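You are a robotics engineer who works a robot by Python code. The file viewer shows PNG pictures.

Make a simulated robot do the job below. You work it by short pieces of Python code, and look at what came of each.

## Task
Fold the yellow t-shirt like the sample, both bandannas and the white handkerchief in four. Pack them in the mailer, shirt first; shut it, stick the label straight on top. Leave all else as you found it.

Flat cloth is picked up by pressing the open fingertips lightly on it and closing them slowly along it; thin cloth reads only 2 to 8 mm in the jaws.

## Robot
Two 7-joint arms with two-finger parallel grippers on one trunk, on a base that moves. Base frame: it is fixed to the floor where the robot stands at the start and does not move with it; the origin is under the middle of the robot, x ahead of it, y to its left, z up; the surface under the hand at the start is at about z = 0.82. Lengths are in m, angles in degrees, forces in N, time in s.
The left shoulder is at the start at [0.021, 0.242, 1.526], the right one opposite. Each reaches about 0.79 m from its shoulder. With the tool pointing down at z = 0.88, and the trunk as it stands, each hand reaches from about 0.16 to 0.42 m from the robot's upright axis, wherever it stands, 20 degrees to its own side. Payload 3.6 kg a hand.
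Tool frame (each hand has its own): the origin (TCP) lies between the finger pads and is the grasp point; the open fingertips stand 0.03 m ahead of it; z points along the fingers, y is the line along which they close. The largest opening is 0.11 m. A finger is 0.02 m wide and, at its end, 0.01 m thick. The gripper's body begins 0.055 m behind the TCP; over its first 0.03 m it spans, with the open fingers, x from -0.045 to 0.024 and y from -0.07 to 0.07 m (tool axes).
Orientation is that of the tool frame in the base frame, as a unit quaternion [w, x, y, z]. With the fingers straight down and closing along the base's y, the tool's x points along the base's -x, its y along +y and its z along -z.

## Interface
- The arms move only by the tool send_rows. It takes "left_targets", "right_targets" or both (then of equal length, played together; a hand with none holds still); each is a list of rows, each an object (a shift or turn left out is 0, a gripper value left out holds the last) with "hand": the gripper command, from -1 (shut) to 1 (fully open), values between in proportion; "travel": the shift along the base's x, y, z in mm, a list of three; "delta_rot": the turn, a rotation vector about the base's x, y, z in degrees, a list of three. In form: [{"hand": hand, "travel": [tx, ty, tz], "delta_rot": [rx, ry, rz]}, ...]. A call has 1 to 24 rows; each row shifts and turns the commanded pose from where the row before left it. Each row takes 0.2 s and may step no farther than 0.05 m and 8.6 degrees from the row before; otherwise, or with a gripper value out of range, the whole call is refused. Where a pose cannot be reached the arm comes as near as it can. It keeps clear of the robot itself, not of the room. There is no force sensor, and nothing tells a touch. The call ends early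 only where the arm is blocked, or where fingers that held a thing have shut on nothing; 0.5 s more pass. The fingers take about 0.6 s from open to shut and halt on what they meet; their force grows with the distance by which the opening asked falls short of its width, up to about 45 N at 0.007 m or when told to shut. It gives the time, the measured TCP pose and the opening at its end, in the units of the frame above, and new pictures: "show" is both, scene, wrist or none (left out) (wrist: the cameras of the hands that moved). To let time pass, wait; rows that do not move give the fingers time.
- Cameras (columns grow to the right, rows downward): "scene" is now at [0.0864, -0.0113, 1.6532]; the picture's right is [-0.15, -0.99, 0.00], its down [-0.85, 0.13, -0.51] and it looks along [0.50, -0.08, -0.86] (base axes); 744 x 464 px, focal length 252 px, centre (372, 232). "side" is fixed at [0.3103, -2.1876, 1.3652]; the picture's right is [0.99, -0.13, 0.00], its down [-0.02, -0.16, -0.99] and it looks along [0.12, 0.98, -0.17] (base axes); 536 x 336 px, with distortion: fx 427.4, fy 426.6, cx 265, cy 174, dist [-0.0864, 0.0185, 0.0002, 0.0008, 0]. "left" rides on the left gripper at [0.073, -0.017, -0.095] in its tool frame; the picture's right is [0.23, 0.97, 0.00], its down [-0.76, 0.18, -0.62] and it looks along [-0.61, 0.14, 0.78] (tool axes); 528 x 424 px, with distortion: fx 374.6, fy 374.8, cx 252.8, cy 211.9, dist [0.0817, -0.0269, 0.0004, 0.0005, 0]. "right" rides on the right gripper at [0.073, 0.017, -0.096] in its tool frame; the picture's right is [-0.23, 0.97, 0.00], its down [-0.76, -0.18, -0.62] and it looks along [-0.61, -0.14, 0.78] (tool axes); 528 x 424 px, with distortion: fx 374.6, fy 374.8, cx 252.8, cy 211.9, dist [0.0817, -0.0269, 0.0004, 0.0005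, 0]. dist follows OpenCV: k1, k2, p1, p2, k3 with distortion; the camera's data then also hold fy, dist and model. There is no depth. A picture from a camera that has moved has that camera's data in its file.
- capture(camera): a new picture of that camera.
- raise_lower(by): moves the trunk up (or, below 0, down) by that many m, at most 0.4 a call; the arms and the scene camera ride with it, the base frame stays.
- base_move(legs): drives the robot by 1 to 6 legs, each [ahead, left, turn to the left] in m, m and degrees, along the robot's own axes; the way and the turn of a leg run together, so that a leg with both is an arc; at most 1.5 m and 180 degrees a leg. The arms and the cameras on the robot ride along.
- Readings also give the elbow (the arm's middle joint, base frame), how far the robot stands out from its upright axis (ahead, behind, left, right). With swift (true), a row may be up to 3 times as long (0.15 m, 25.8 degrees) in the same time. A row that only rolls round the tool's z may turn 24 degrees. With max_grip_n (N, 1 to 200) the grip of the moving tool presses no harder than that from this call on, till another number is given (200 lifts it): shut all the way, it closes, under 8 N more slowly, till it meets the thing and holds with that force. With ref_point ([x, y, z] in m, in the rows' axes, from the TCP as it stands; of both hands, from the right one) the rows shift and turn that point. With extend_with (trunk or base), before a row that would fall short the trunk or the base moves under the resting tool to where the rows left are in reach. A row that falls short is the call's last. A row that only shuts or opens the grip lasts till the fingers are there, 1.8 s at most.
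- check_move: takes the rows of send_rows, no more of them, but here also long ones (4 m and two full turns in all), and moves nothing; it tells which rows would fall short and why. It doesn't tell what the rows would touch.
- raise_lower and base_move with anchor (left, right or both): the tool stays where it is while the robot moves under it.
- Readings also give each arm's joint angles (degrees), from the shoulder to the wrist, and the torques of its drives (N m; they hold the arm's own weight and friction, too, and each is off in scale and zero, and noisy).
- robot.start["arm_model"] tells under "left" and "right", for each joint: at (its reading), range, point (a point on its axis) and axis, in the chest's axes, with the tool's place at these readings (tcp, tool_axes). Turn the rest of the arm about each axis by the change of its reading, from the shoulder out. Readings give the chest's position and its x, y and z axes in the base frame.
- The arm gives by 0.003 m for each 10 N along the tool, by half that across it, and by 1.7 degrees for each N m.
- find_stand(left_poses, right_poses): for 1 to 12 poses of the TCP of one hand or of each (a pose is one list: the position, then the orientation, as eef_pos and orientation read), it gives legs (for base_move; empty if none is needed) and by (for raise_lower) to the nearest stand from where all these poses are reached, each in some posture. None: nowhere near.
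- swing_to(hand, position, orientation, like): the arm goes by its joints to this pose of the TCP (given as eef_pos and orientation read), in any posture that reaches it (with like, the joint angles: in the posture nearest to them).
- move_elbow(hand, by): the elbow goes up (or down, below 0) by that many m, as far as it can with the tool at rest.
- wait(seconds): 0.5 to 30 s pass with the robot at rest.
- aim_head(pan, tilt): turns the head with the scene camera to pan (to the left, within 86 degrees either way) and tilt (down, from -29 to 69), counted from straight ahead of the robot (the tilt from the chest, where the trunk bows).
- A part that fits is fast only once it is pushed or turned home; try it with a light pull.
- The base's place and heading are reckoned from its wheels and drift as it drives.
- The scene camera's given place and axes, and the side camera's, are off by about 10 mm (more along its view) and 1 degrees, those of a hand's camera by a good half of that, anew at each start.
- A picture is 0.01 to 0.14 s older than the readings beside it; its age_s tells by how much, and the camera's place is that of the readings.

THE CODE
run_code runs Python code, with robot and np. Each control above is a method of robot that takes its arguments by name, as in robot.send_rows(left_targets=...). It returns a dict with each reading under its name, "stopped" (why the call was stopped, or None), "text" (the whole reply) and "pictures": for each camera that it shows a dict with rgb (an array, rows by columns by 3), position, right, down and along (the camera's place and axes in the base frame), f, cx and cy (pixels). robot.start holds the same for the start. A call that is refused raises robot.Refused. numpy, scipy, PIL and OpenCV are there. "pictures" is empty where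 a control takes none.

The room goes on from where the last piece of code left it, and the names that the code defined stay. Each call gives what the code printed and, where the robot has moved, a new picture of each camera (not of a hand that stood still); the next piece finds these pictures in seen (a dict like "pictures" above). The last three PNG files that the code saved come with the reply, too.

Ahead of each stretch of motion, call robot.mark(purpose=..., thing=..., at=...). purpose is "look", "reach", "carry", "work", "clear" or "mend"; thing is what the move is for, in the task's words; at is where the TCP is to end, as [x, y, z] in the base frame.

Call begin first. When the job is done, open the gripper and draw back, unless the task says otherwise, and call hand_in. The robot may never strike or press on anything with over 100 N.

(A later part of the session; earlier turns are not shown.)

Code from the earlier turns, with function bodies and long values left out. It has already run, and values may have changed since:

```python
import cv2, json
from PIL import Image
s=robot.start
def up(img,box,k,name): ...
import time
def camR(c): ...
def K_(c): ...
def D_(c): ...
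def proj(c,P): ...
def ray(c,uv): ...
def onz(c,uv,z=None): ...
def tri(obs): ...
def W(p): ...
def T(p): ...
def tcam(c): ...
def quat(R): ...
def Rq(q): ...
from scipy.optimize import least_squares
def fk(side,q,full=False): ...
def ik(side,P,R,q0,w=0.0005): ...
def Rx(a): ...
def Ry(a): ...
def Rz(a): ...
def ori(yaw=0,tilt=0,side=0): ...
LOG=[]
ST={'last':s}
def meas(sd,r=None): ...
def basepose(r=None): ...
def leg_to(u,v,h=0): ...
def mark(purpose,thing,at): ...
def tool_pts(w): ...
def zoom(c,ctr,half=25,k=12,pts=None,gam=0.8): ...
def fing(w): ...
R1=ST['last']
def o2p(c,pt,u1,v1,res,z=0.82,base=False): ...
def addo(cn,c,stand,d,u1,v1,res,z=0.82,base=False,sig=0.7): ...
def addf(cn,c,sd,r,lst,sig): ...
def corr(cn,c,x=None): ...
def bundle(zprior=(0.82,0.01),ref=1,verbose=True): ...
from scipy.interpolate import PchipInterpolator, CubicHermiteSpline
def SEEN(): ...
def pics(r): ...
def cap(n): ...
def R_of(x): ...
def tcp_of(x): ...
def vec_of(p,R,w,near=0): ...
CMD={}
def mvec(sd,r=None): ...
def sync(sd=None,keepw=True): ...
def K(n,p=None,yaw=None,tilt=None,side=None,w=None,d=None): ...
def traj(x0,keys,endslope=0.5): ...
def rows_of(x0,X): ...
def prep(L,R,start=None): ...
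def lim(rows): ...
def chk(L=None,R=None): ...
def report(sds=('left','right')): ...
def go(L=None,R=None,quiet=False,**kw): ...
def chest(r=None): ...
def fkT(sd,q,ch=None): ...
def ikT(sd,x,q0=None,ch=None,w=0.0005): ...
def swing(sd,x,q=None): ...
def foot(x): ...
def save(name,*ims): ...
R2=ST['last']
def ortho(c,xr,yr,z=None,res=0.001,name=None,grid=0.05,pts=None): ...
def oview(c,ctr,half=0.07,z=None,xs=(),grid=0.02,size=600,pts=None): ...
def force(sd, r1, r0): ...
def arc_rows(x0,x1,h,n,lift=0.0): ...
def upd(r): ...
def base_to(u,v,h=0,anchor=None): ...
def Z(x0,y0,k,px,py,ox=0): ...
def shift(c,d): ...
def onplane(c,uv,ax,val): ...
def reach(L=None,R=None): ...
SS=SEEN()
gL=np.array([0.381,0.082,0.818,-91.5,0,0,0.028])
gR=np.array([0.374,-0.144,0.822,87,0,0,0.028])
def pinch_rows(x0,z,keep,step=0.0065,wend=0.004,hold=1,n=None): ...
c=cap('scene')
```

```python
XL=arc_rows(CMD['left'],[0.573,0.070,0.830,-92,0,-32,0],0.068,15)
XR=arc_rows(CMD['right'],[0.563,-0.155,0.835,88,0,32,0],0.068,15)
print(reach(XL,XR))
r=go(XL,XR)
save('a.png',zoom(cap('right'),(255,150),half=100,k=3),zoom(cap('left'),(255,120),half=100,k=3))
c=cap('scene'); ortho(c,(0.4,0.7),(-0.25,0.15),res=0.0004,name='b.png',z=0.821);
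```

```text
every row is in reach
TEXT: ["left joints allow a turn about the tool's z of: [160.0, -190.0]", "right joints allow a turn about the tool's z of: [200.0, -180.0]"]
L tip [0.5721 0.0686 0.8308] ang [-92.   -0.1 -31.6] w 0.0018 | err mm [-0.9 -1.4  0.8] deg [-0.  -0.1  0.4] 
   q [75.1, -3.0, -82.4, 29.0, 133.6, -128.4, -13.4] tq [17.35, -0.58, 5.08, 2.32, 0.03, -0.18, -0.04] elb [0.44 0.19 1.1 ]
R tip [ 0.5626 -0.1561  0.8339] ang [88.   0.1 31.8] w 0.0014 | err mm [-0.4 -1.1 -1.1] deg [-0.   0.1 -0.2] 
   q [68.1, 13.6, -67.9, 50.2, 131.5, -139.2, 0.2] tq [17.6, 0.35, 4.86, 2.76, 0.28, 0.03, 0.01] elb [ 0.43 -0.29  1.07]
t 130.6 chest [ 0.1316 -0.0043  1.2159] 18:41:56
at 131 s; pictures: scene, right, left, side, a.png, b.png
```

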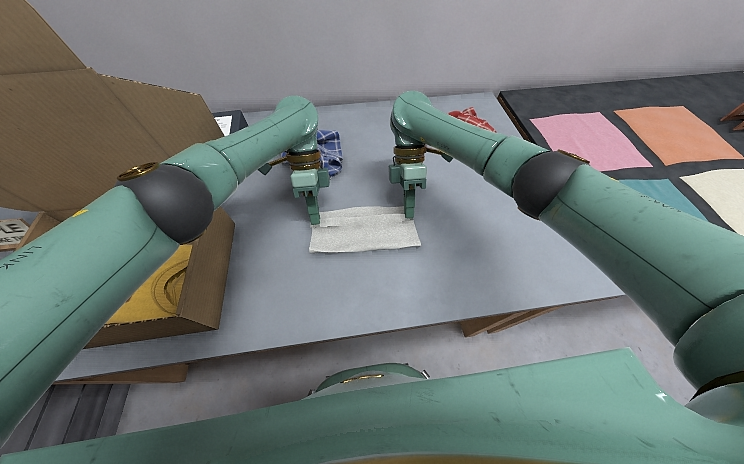

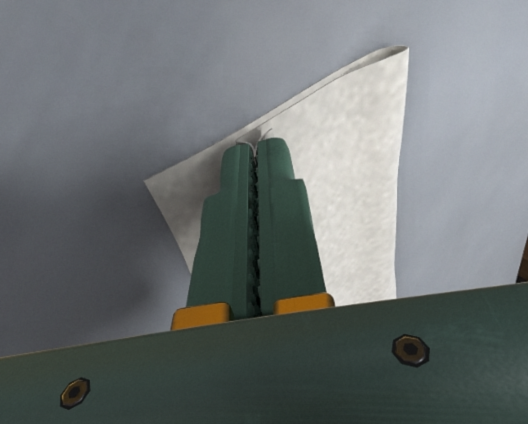

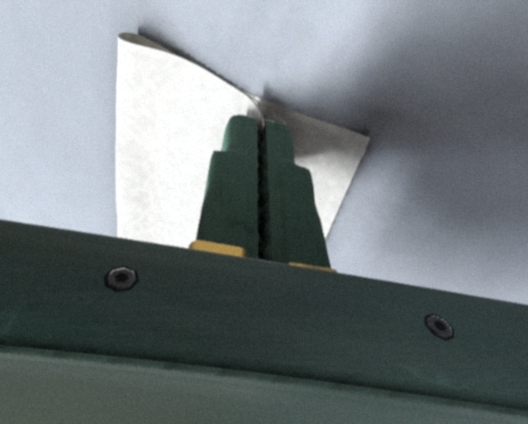

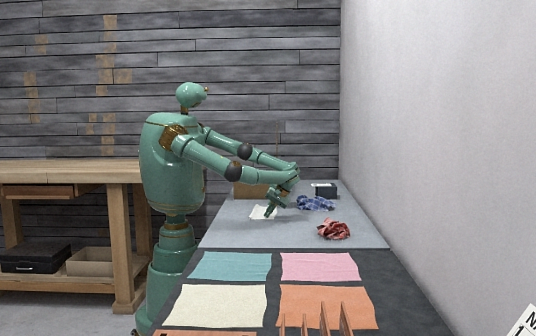

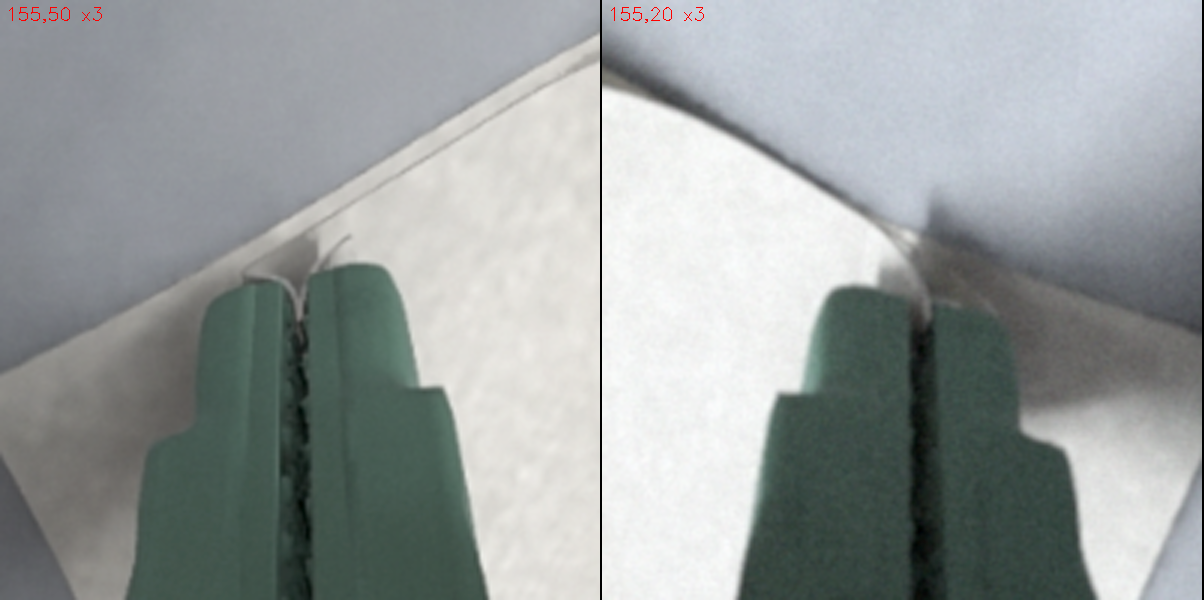

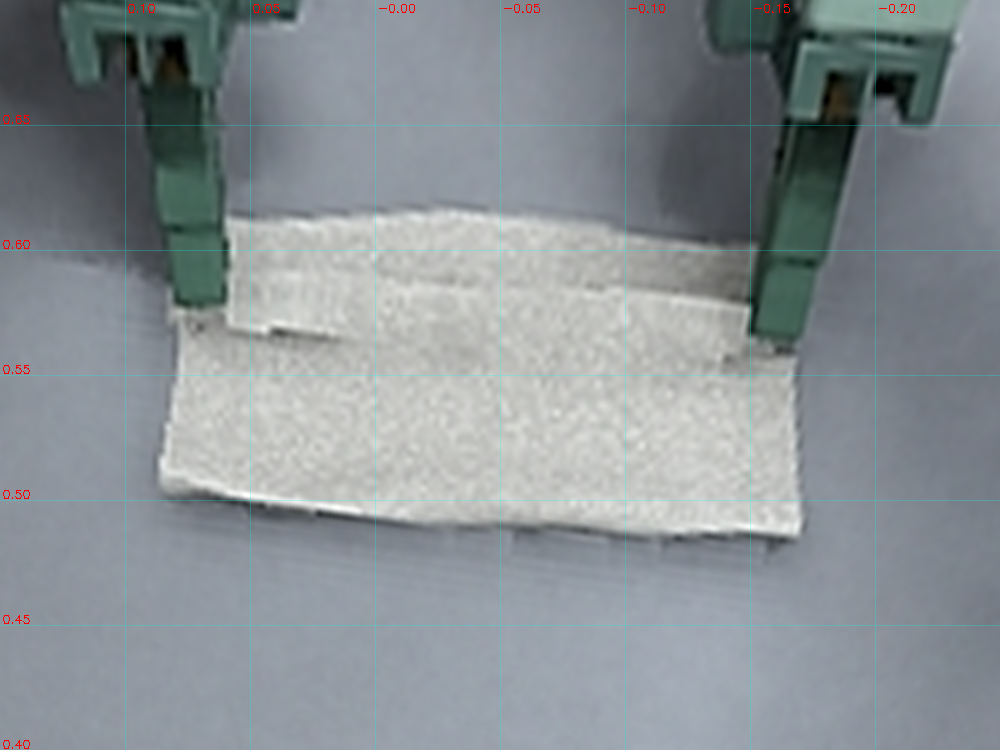

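```python
def vview(c,ax,val,hr,zr,res=0.0002,grid=0.01,flip=False):
    hs=np.arange(hr[0],hr[1],res); zs=np.arange(zr[1],zr[0],-res)
    if flip: hs=hs[::-1]
    Zz,H=np.meshgrid(zs,hs,indexing='ij'); P=np.zeros((H.size,3)); P[:,ax]=val; P[:,1-ax]=H.ravel(); P[:,2]=Zz.ravel()
    uv=proj(c,P).astype(np.float32); im=cv2.remap(c['rgb'],uv[:,0].reshape(H.shape),uv[:,1].reshape(H.shape),cv2.INTER_CUBIC)
    ov=im.copy(); gh=np.arange(np.ceil(hr[0]/grid)*grid,hr[1],grid); gz=np.arange(np.ceil(zr[0]/grid)*grid,zr[1],grid)
    col=lambda h:int(round(abs(h-hs[0])/res))
    for h in gh: cv2.line(ov,(col(h),0),(col(h),im.shape[0]),(0,255,255),1)
    for z in gz: cv2.line(ov,(0,int((zr[1]-z)/res)),(im.shape[1],int((zr[1]-z)/res)),(0,255,255),1)
    im=cv2.addWeighted(ov,0.25,im,0.75,0)
    for h in gh: cv2.putText(im,'%.2f'%h,(col(h)+2,12),0,0.35,(255,0,0),1)
    for z in gz: cv2.putText(im,'%.2f'%z,(2,int((zr[1]-z)/res)-2),0,0.35,(255,0,0),1)
    return im
SS=SEEN()
Image.fromarray(np.vstack([vview(SS['left'],1,0.083,(0.46,0.64),(0.80,0.87),0.00018),vview(SS['right'],1,-0.168,(0.46,0.64),(0.80,0.87),0.00018)])).save('a.png')
print(onz(SS['left'],[(369,137),(137,36)],0.8175),onz(SS['right'],[(144,181),(392,46)],0.822))
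```

```text
[[0.6091 0.0839 0.8175]
 [0.4984 0.085  0.8175]] [[ 0.6019 -0.167   0.822 ]
 [ 0.481  -0.1668  0.822 ]]
at 131 s; pictures: a.png
```

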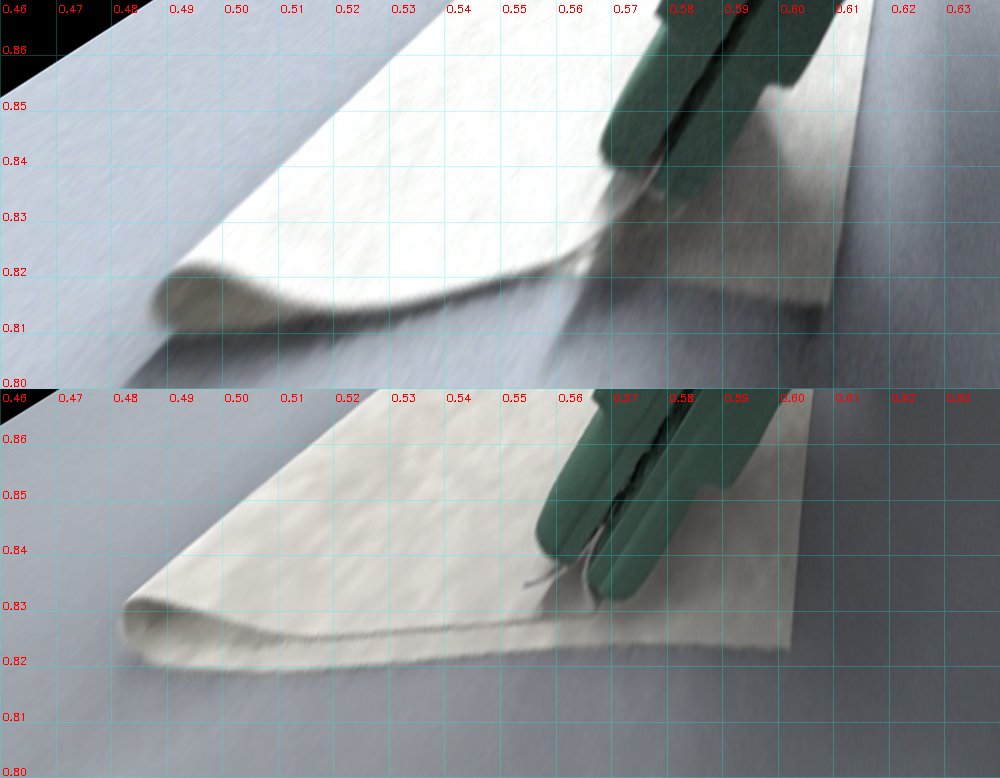

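```python
mark('clear','white handkerchief',[0.585,0.07,0.885])
L=[K(2,[0.567,0.071,0.829]),K(2,[0.569,0.071,0.833],w=0.018,side=-28),K(5,[0.588,0.071,0.858],side=-14,w=0.022)]
R=[K(2,[0.562,-0.155,0.834]),K(2,[0.564,-0.155,0.838],w=0.018,side=28),K(5,[0.583,-0.155,0.863],side=14,w=0.022)]
r=go(L,R)
a=cap('left');b=cap('right')
Image.fromarray(np.vstack([vview(a,1,0.084,(0.46,0.64),(0.80,0.87),0.00018),vview(b,1,-0.167,(0.46,0.64),(0.80,0.87),0.00018)])).save('a.png')
c=cap('scene'); ortho(c,(0.4,0.7),(-0.25,0.15),res=0.0004,name='b.png',z=0.821);
```

```text
TEXT: ["left joints allow a turn about the tool's z of: [180.0, -200.0]", "right joints allow a turn about the tool's z of: [180.0, -190.0]"]
L tip [0.5869 0.0697 0.8588] ang [-92.1  -0.1 -13.9] w 0.0223 | err mm [-1.1 -1.3  0.8] deg [-0.1 -0.1  0.1] 
   q [76.6, 13.0, -82.0, 66.2, 119.2, -114.9, -1.3] tq [16.09, -0.63, 8.78, 2.5, 0.07, -0.24, -0.22] elb [0.44 0.28 1.11]
R tip [ 0.583 -0.156  0.863] ang [87.9  0.3 14.1] w 0.0227 | err mm [ 0. -1. -0.] deg [-0.1  0.3  0.1] 
   q [65.6, 22.5, -62.7, 75.0, 116.9, -131.2, 5.7] tq [16.43, 0.69, 5.99, 2.72, 0.33, -0.07, -0.09] elb [ 0.41 -0.34  1.07]
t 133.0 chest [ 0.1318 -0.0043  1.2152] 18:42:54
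at 133 s; pictures: scene, right, left, side, a.png, b.png
```

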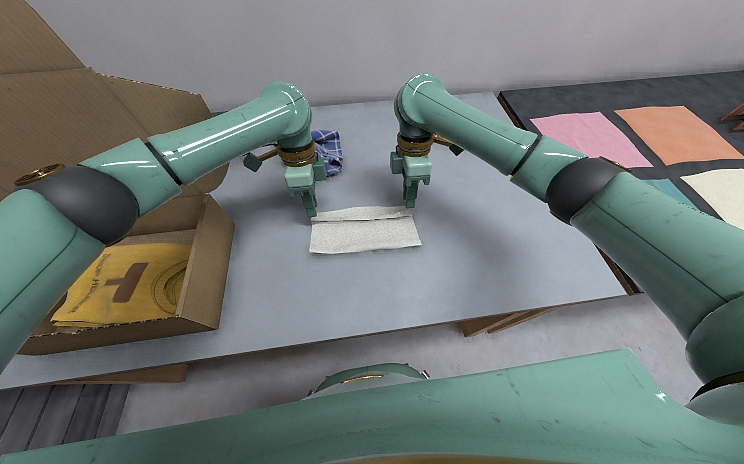

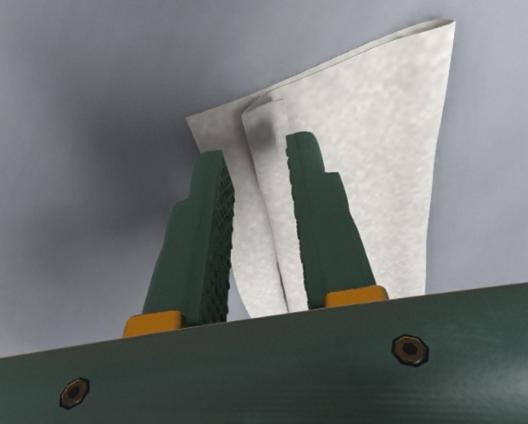

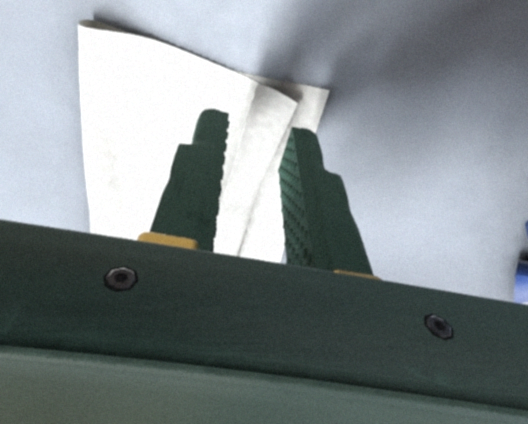

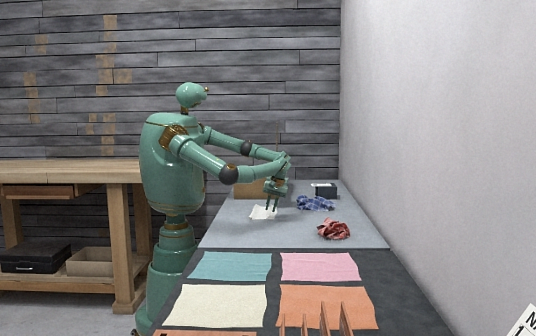

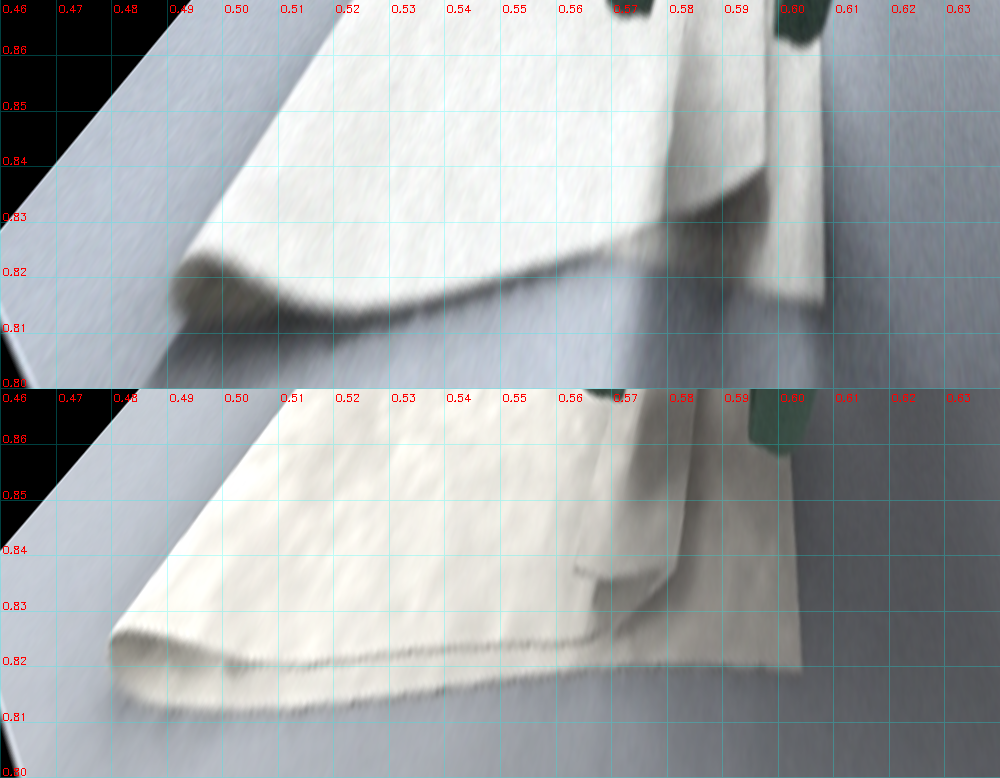

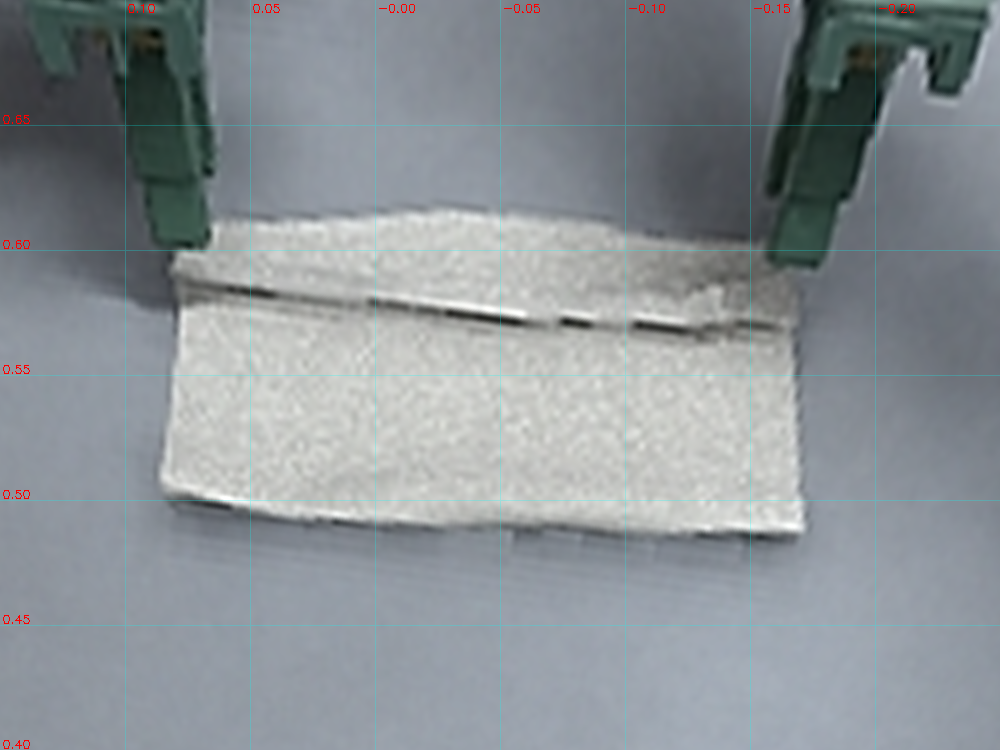

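```python
mark('work','white handkerchief',[0.62,0.04,0.853])
L=[K(5,[0.543,0.045,0.836],side=0,w=0.014),K(3,[0.545,0.042,0.8220]),K(7,[0.618,0.04,0.8220]),K(4,[0.615,0.06,0.87],w=0.02)]
R=[K(5,[0.533,-0.128,0.842],side=0,w=0.014),K(3,[0.535,-0.125,0.8280]),K(7,[0.608,-0.127,0.8280]),K(4,[0.60,-0.15,0.875],w=0.02)]
r=go(L,R)
a=cap('left');b=cap('right')
Image.fromarray(np.vstack([vview(a,1,0.084,(0.46,0.64),(0.80,0.87),0.00018),vview(b,1,-0.167,(0.46,0.64),(0.80,0.87),0.00018)])).save('a.png')
c=cap('scene'); ortho(c,(0.4,0.7),(-0.25,0.15),res=0.0004,name='b.png',z=0.821);
```

```text
TEXT: ["left joints allow a turn about the tool's z of: [170.0, -200.0]", "right joints allow a turn about the tool's z of: [170.0, -180.0]"]
L tip [0.6139 0.0591 0.8711] ang [-92.2  -0.    0. ] w 0.0205 | err mm [-1.1 -0.9  1.1] deg [-0.2 -0.   0. ] 
   q [76.6, 15.4, -80.9, 75.7, 104.2, -107.2, 1.1] tq [16.73, -0.11, 9.9, 2.44, -0.1, -0.25, -0.14] elb [0.44 0.29 1.11]
R tip [ 0.5995 -0.1516  0.8741] ang [88.  -0.1  0.1] w 0.0187 | err mm [-0.5 -1.6 -0.9] deg [ 0.  -0.1  0.1] 
   q [62.7, 25.6, -60.6, 87.7, 101.8, -124.4, 6.6] tq [16.43, 0.21, 6.38, 2.82, 0.14, -0.1, -0.02] elb [ 0.4  -0.36  1.06]
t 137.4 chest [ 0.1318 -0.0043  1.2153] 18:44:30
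at 137 s; pictures: scene, right, left, side, a.png, b.png
```

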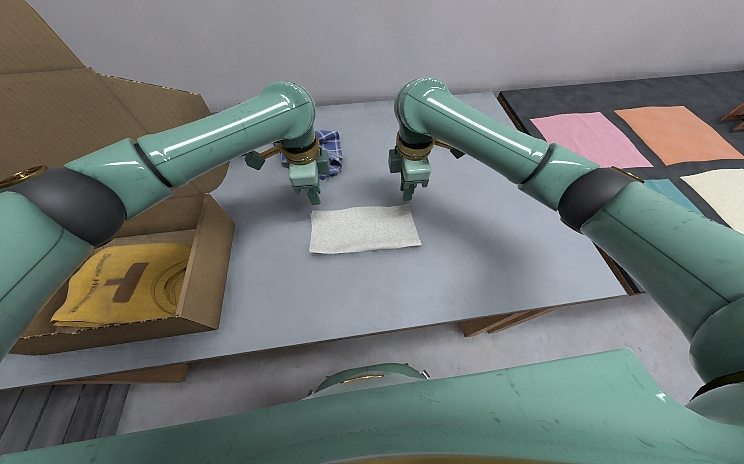

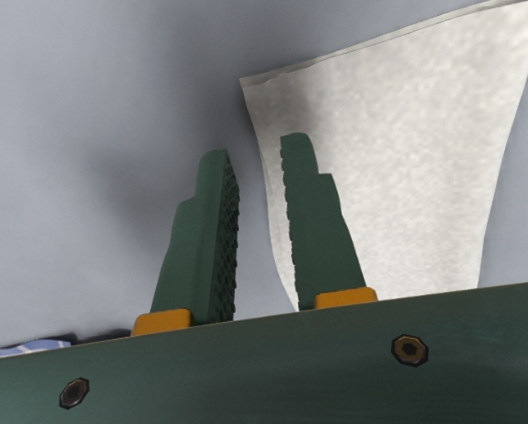

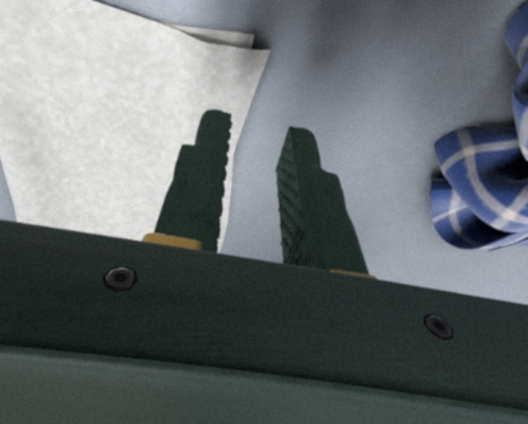

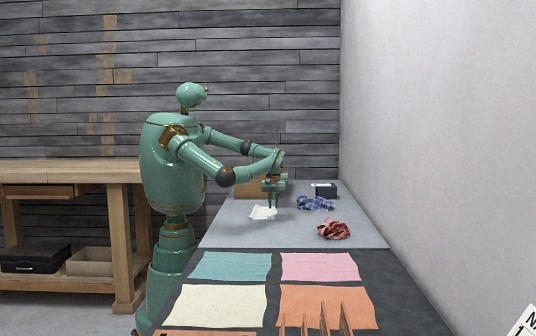

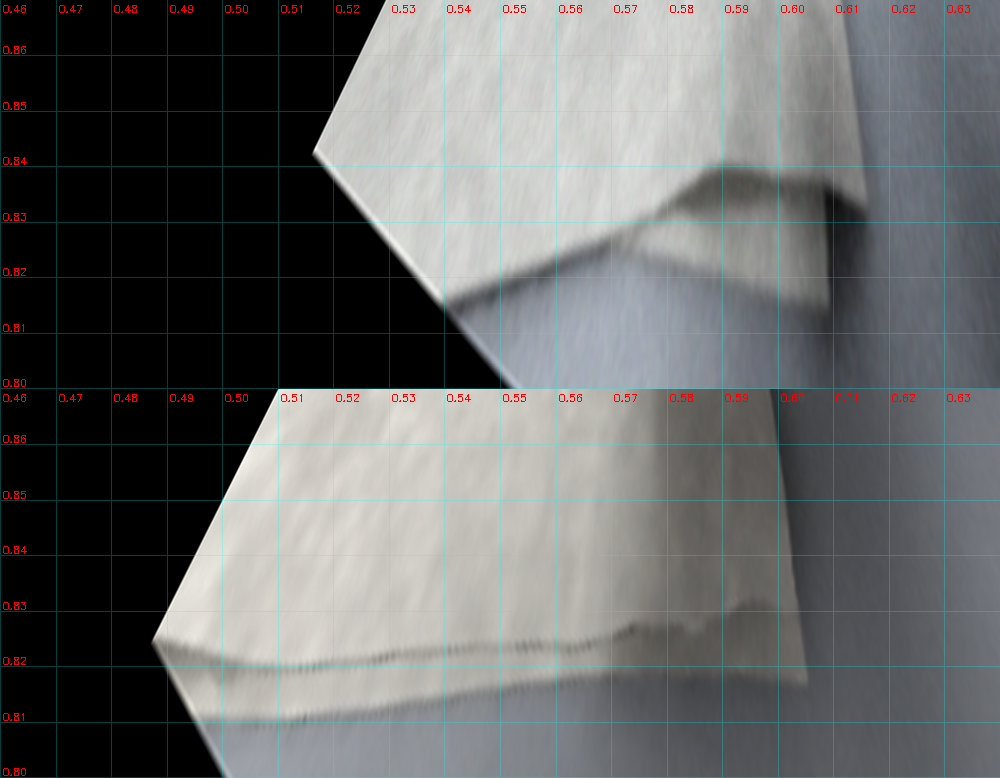

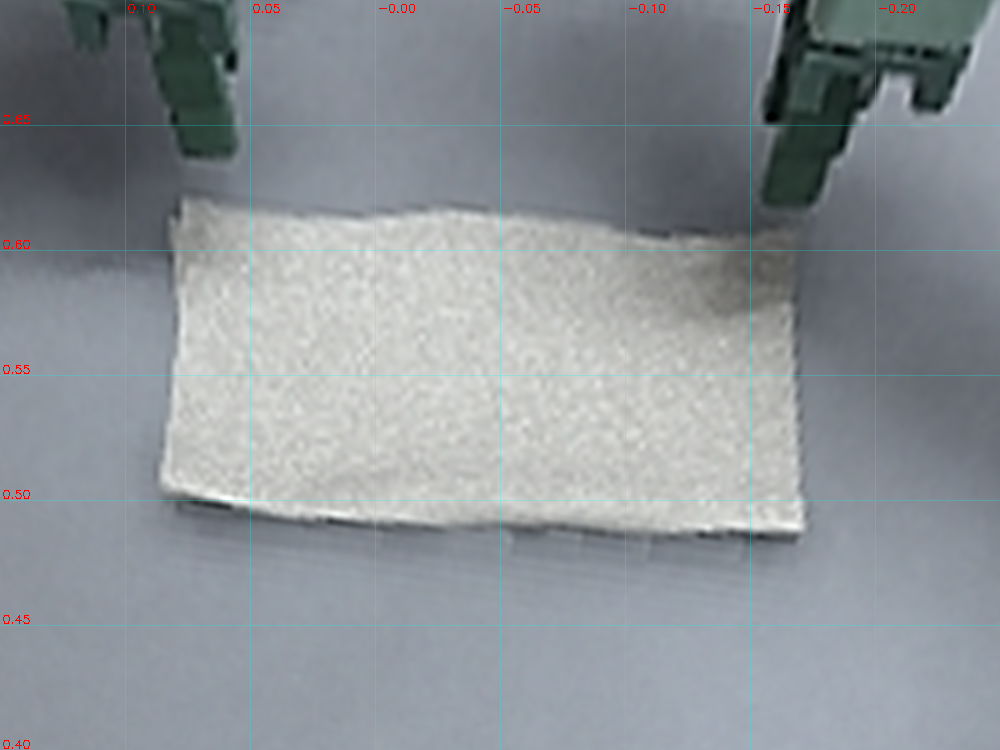

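```python
mark('reach','white handkerchief',[0.553,0.058,0.849])
L=[K(14,[0.554,0.059,0.84],yaw=-2,w=0.03),K(4,[0.554,0.059,0.8183])]
R=[K(14,[0.52,-0.36,0.93],yaw=15,w=0.04)]
r=go(L,R)
save('a.png',oview(cap('left'),CMD['left'],half=0.06,xs=[mvec('left')],z=0.82))
```

```text
Traceback (most recent call last):
  File "code62", line 5, in <module>
    r=go(L,R)
  File "code10", line 66, in go
    assert all(a<=50*f and b<=8.6*f for a,b in lm.values()),lm
           ~~~^^^^^^^^^^^^^^^^^^^^^^^^^^^^^^^^^^^^^^^^^^^^^
AssertionError: {'left': (np.float64(6.4), np.float64(8.9)), 'right': (np.float64(20.6), np.float64(6.5))}
at 137 s; pictures: none, as the robot has not moved
```

```python
def prep(L,R,start=None,f=1):
    st=start or CMD; X={}
    for sd,k in(('left',L),('right',R)):
        if k is not None: X[sd]=k if isinstance(k,np.ndarray) else traj(st[sd],k)
    n=max(len(v) for v in X.values())
    for sd in X: X[sd]=np.vstack([X[sd]]+[X[sd][-1:]]*(n-len(X[sd])))
    X0=dict(X); n0=n
    while True:
        rows={sd:rows_of(st[sd],X[sd]) for sd in X}
        if all(a<=49.5*f and b<=8.5*f for a,b in lim(rows).values()): break
        n+=1
        X={sd:PchipInterpolator(np.arange(n0+1),np.vstack([st[sd],X0[sd]]))(np.arange(1,n+1)*n0/n) for sd in X0}
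    if n!=n0: print('stretched',n0,'->',n)
    return X,rows,n
def go(L=None,R=None,quiet=False,**kw):
    X,rows,n=prep(L,R,f=3 if kw.get('swift') else 1)
    for i in range(0,n,24):
        r=upd(robot.send_rows(**{sd+'_targets':v[i:i+24] for sd,v in rows.items()},**kw))
        for sd in X: CMD[sd]=X[sd][min(i+24,n)-1].copy()
        extra=[l for l in r['text'].split('\n') if not l.startswith(('time_s','left_','right_','trunk travel','robot x','stands out','chest ','head pan','left joints allow','right joints allow'))]
        if extra: print('TEXT:',extra)
        if r.get('stopped'): report(list(X)); raise RuntimeError('stopped')
    if not quiet: report(list(X))
    return r
r=go(L,R)
save('a.png',oview(cap('left'),CMD['left'],half=0.06,xs=[mvec('left')],z=0.82))
```

```text
stretched 18 -> 19
L tip [0.5528 0.0578 0.8192] ang [-2.3 -0.1 -0. ] w 0.0295 | err mm [-1.2 -1.2  0.9] deg [-0.3 -0.1 -0. ] 
   q [74.8, 19.7, -91.4, 88.1, 98.5, -96.7, 97.5] tq [14.1, 0.52, 9.93, 3.05, -0.22, -0.02, -0.07] elb [0.43 0.31 1.1 ]
R tip [ 0.5197 -0.361   0.929 ] ang [15.2 -0.1  0. ] w 0.0385 | err mm [-0.3 -1.  -1. ] deg [ 0.2 -0.1  0. ] 
   q [60.2, 66.0, -56.4, 110.2, 114.8, -115.4, 62.5] tq [11.47, 5.59, 7.31, 1.42, 0.06, -0.05, -0.09] elb [ 0.28 -0.52  1.14]
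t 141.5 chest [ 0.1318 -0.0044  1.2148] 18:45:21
at 142 s; pictures: scene, right, left, side, a.png
```

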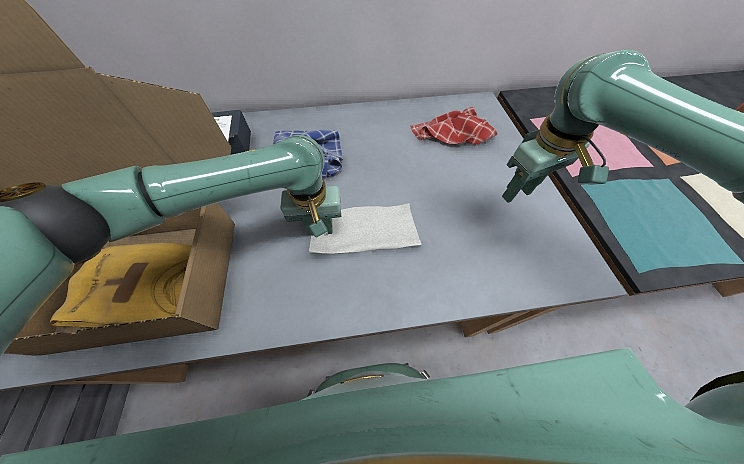

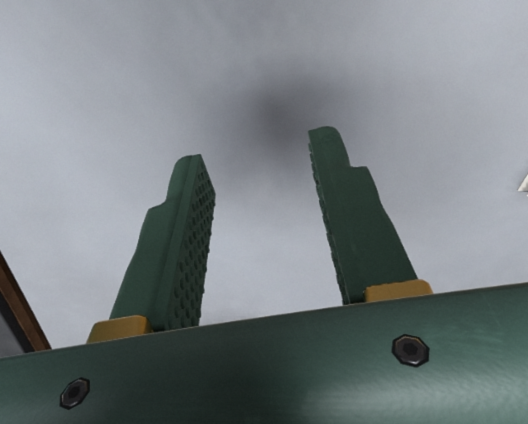

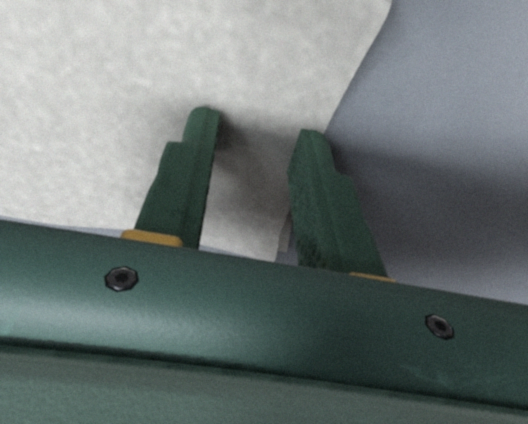

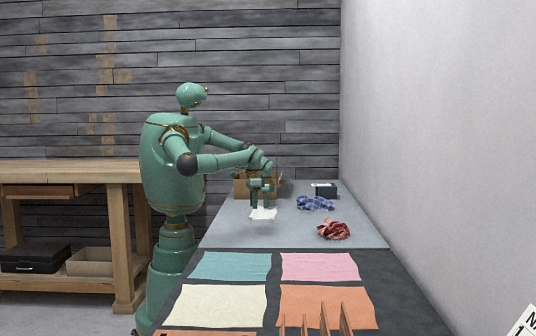

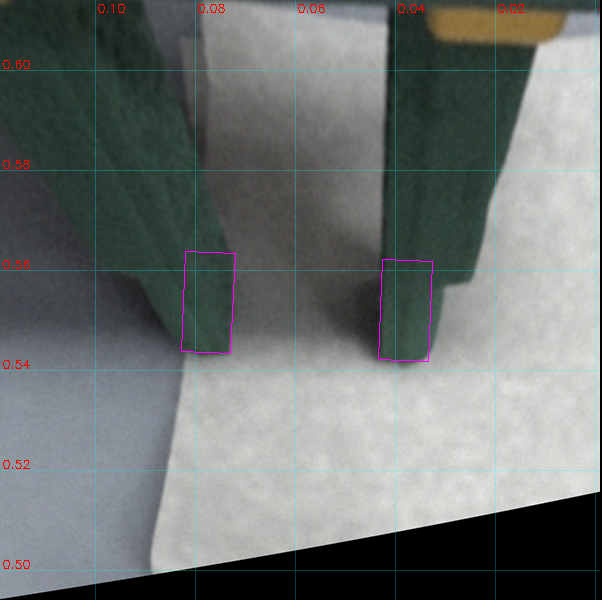

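```python
def gfeat(sd,r):
    q=r[sd+'_joint angles']; pc,Rc=chest(r); p,R,pts,ax=fk(sd,q,True); g=Rc.T@np.array([0,0,9.81])
    ms=[(pts[3],3),(pts[5],5),(p,7),(p+0.05*R[:,0],7),(pts[5],7),((pts[3]+pts[5])/2,5)]
    A=np.zeros((7,3))
    for k,(P,nj) in enumerate(ms[:3]):
        for j in range(nj): A[j,k]=np.dot(np.cross(ax[j],P-pts[j]),g)
    B=np.array([[np.dot(np.cross(ax[j],R[:,0]),g)] for j in range(7)])
    return np.c_[A,B]
GM={}
def fitg():
    for sd in('left','right'):
        D=[r for r in LOG+[s,R1,R2] if (meas(sd,r)[0]+0.03*meas(sd,r)[1][:,2])[2]>0.84 and not r.get('loaded')]
        A=np.array([gfeat(sd,r) for r in D]); Y=np.array([r[sd+'_joint torques'] for r in D])
        f=lambda x:np.r_[((A@x[:4])*x[4:11]+x[11:18]-Y).ravel(),(x[4:11]-1)/0.1*0.3,x[11:18]*0.3]
        o=least_squares(f,np.r_[1,1,1,0,np.ones(7),np.zeros(7)],loss='soft_l1',f_scale=0.4); GM[sd]=o.x
        print(sd,len(D),o.x.round(2),'res',o.fun[:Y.size].reshape(Y.shape).std(0).round(2))
def F(sd,r=None):
    r=r or ST['last']; x=GM[sd]
    dt=(np.array(r[sd+'_joint torques'])-x[11:18])/x[4:11]-gfeat(sd,r)@x[:4]
    pc,Rc=chest(r); p,R,pts,ax=fk(sd,r[sd+'_joint angles'],True); tip=p+0.03*R[:,2]
    J=np.array([Rc@np.cross(a,tip-b) for a,b in zip(ax,pts)]); wt=1/np.array([.5,.5,.4,.4,.15,.15,.15])
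    return -np.linalg.lstsq(J*wt[:,None],dt*wt,rcond=None)[0].round(1)   # force on the hand
fitg()
for r in LOG[-14:]: print(r['time_s'],mvec('left',r)[2].round(4),F('left',r),mvec('right',r)[2].round(4),F('right',r))
```

```text
left 20 [ 2.9   1.7   0.71 -0.01  0.93  0.9   1.08  1.07  0.99  0.99  1.   -1.47  0.53  1.8   0.28 -0.13 -0.23 -0.14] res [0.44 0.48 0.27 0.23 0.07 0.07 0.05]
right 21 [ 2.65  1.43  0.64 -0.    1.03  0.99  1.01  0.98  1.    0.98  1.    0.33  0.1   0.15 -0.09  0.09 -0.07 -0.04] res [0.33 0.3  0.22 0.17 0.04 0.08 0.04]
88.9 0.8256 [-0.5 -1.5  8.7] 0.9507 [-0.  -0.1 -0.2]
92.9 1.1407 [ 0.3 -0.   0. ] 0.9508 [-0.5 -0.1 -0.1]
98.0 1.1397 [ 0.4 -0.5 -0.5] 0.9509 [ 0.   0.  -0.2]
105.8 1.0555 [ 0.8 -1.4 -1.8] 0.9506 [-0.1 -0.   0. ]
111.0 0.8543 [ 0.3 -0.6  0.8] 0.9506 [0.1 0.1 0.2]
113.8 0.9363 [ 0.1  0.3 -0.5] 0.9507 [ 0.3  0.3 -0.5]
119.1 0.9662 [ 0.2 -0.5  0.3] 0.8235 [ 1.1 -0.6  7. ]
123.5 0.8655 [-0.2  1.1  1.4] 0.8609 [ 0.  -0.5 -1.3]
125.5 0.8188 [ 0.4 -0.9  2.3] 0.8232 [ 0.7 -0.3  3.5]
127.1 0.8188 [ 0.1 -0.5  1.4] 0.8231 [-0.2  0.3  4.2]
130.6 0.8308 [-1.8 -0.1  2.2] 0.8339 [-0.9 -0.2  1.6]
133.0 0.8588 [ 0.1 -0.   1.7] 0.863 [0.5 0.2 0.7]
137.4 0.8711 [ 0.  -0.6 -0.5] 0.8741 [-0.  -0.2 -0.1]
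141.5 0.8192 [-0.   0.4  1.6] 0.929 [-0.3 -0.2 -0.1]
at 142 s; pictures: none, as the robot has not moved
```

```python
_rep=report
def report(sds=('left','right')):
    r=ST['last']
    for sd in sds:
        m=mvec(sd); e=m-CMD[sd]
        print(sd[0].upper(),'tip',m[:3].round(4),'ang',m[3:6].round(1),'w %.4f'%m[6],'| err',(e[:3]*1000).round(1),'F',F(sd),'\n   q',r[sd+'_joint angles'],'elb',T(r[sd+'_elbow']).round(2))
    print('t',r['time_s'],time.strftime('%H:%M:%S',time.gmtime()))
mark('work','white handkerchief',[0.542,-0.124,0.862])
r=go(pinch_rows(CMD['left'],0.8172,[0,-1,0]))
save('a.png',zoom(cap('left'),(255,120),half=100,k=3))
```

```text
L tip [0.5519 0.0447 0.8192] ang [-1.9  0.2  0.2] w 0.0018 | err [-1.7 -1.3  2. ] F [ 1.  -0.4  3. ] 
   q [74.9, 17.6, -91.8, 86.9, 98.2, -96.9, 99.1] elb [0.43 0.3  1.1 ]
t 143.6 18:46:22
at 144 s; pictures: scene, left, side, a.png
```

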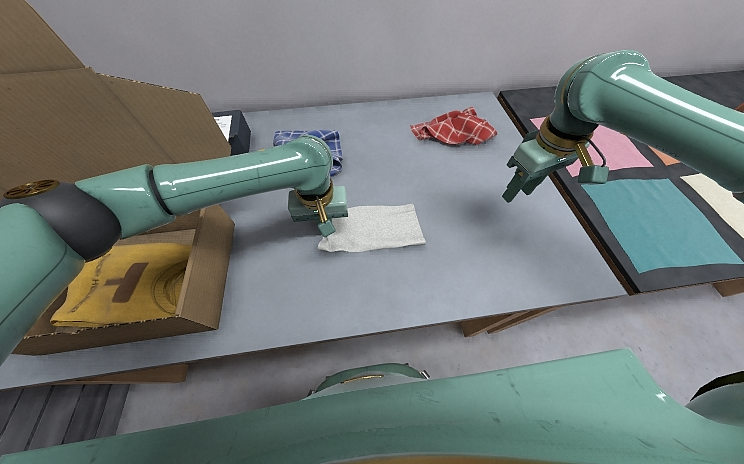

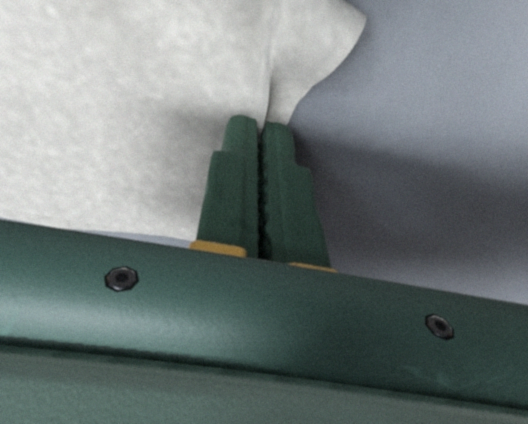

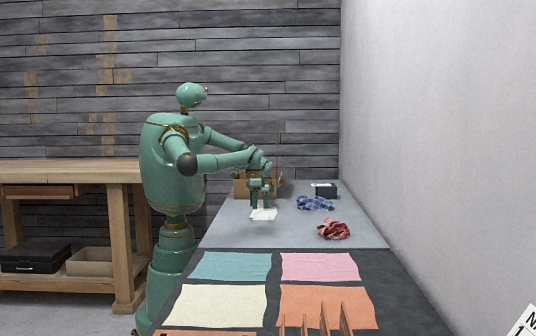

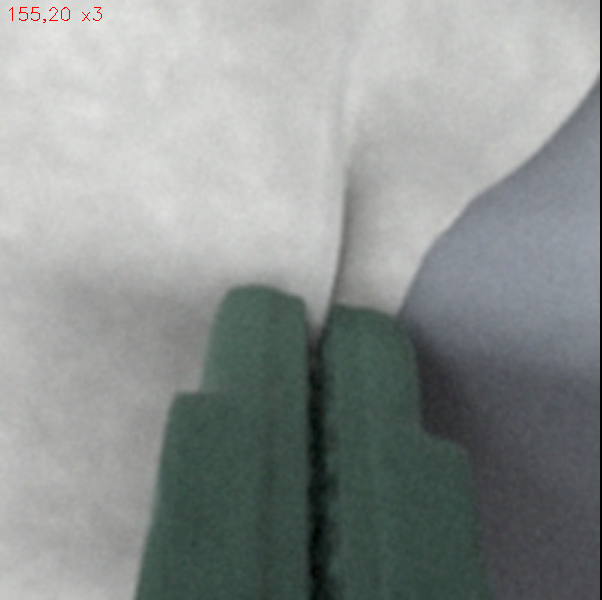

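```python
c=cap('scene'); ortho(c,(0.4,0.7),(-0.25,0.15),res=0.0005,name='b.png',z=0.821);
r=go([K(5,[0.551,0.022,0.868],side=3)])
save('a.png',zoom(cap('left'),(255,120),half=150,k=2),zoom(cap('side'),(262,208),half=30,k=10),zoom(cap('scene'),(360,225),half=75,k=4))
```

```text
L tip [0.5497 0.0203 0.8688] ang [-1.9  0.1  2.8] w 0.0018 | err [-1.3 -1.7  0.8] F [ 0.4 -0.3 -0.5] 
   q [81.8, 13.2, -92.7, 87.6, 107.0, -103.9, 106.6] elb [0.45 0.28 1.13]
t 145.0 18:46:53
at 145 s; pictures: scene, left, side, b.png, a.png
```

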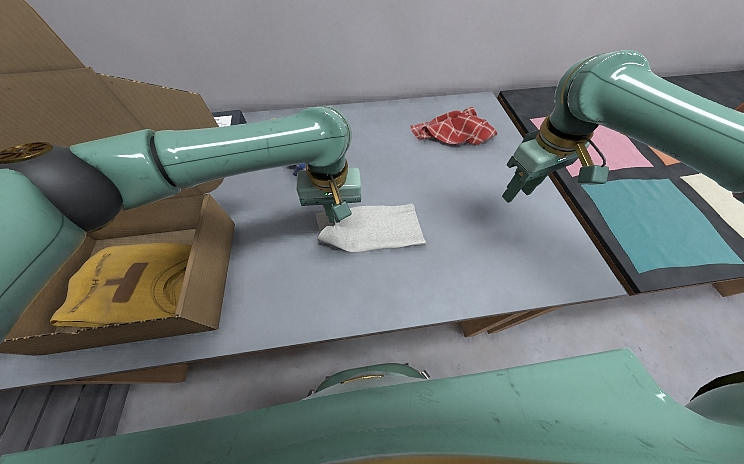

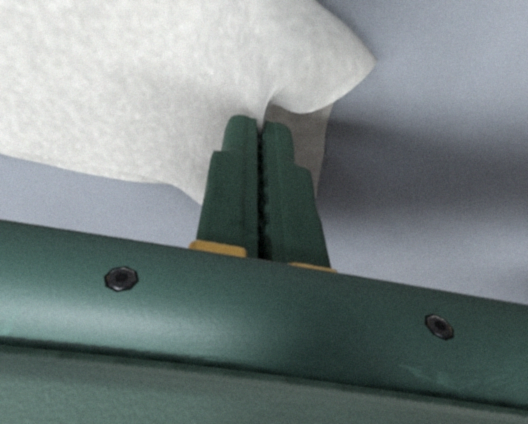

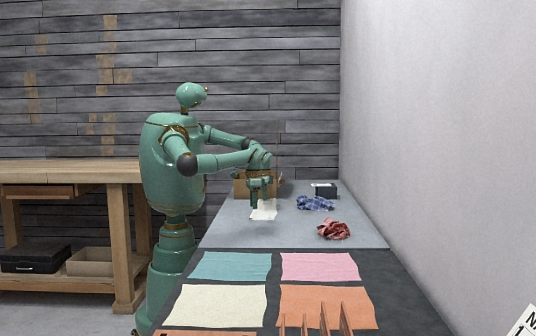

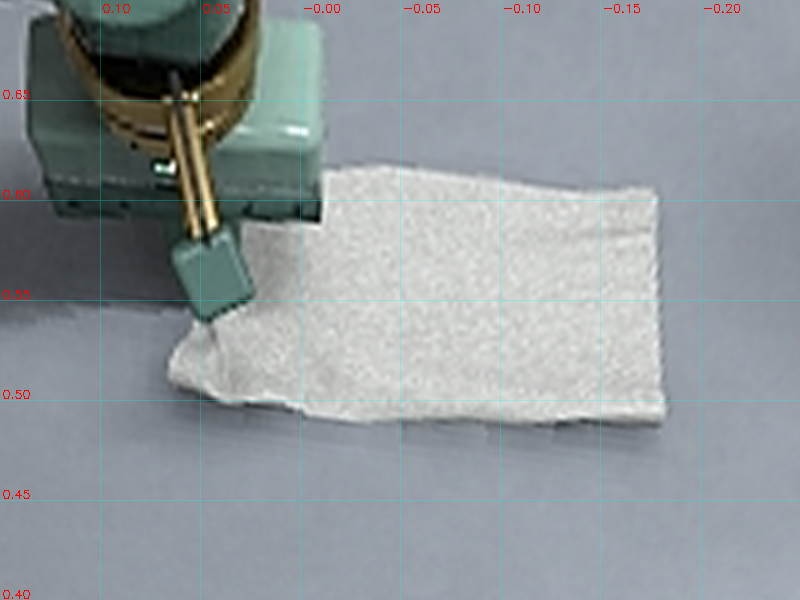

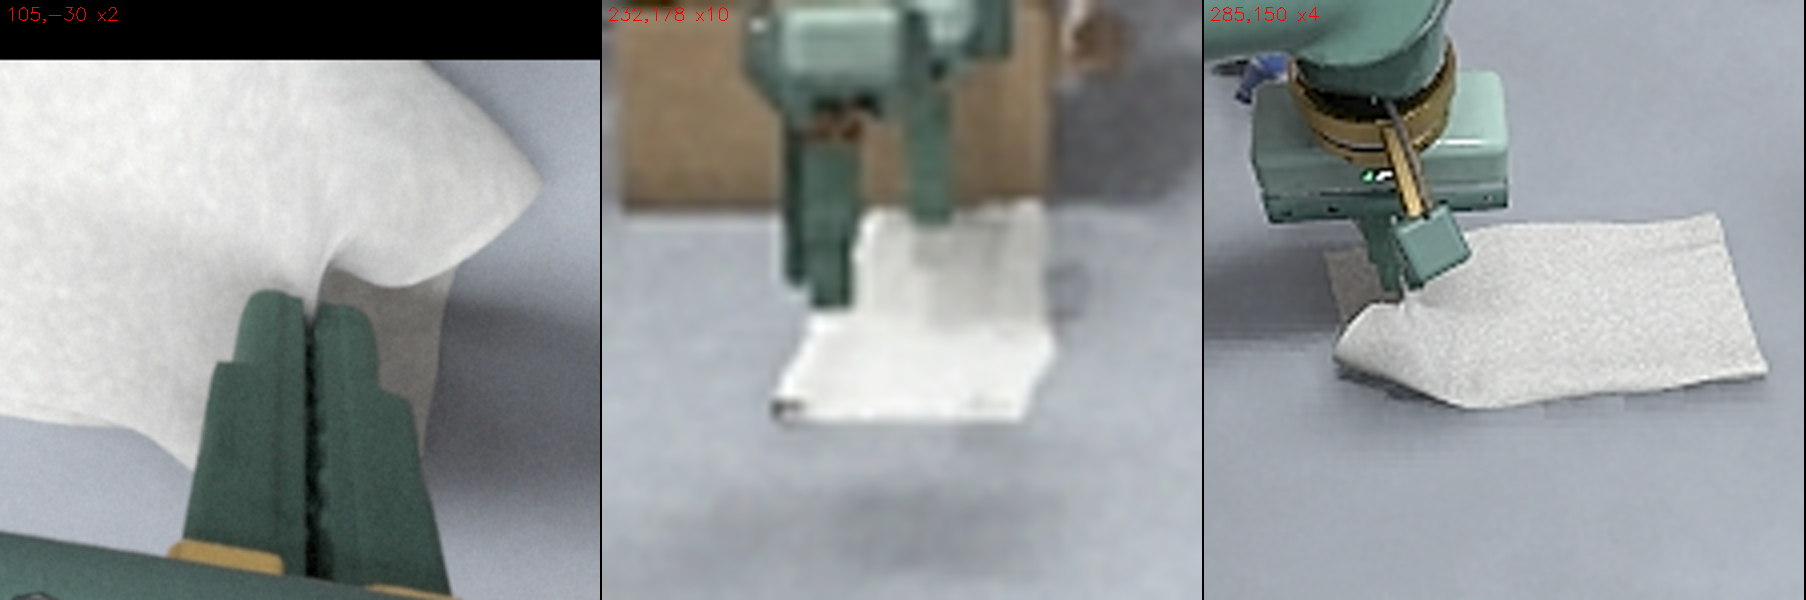

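```python
mark('mend','white handkerchief',[0.553,0.042,0.849])
L=[K(4,[0.5535,0.046,0.826],side=0),K(2,[0.5535,0.046,0.8175]),K(3,[0.5535,0.056,0.8178],w=0.022),K(2,[0.5535,0.055,0.826],w=0.026),K(3,[0.5535,0.0415,0.827],w=0.046),K(3,[0.5535,0.0415,0.8162])]
r=go(L)
save('a.png',oview(cap('left'),CMD['left'],half=0.07,xs=[mvec('left')],z=0.82),ortho(cap('scene'),(0.4,0.7),(-0.25,0.15),res=0.0005,z=0.821))
```

```text
L tip [0.5516 0.04   0.8188] ang [-1.9 -0.   0.3] w 0.0457 | err [-1.9 -1.5  2.6] F [-0.5  1.3  6.3] 
   q [75.1, 16.6, -92.0, 85.9, 98.7, -96.8, 99.0] elb [0.44 0.3  1.1 ]
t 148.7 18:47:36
at 149 s; pictures: scene, left, side, a.png
```

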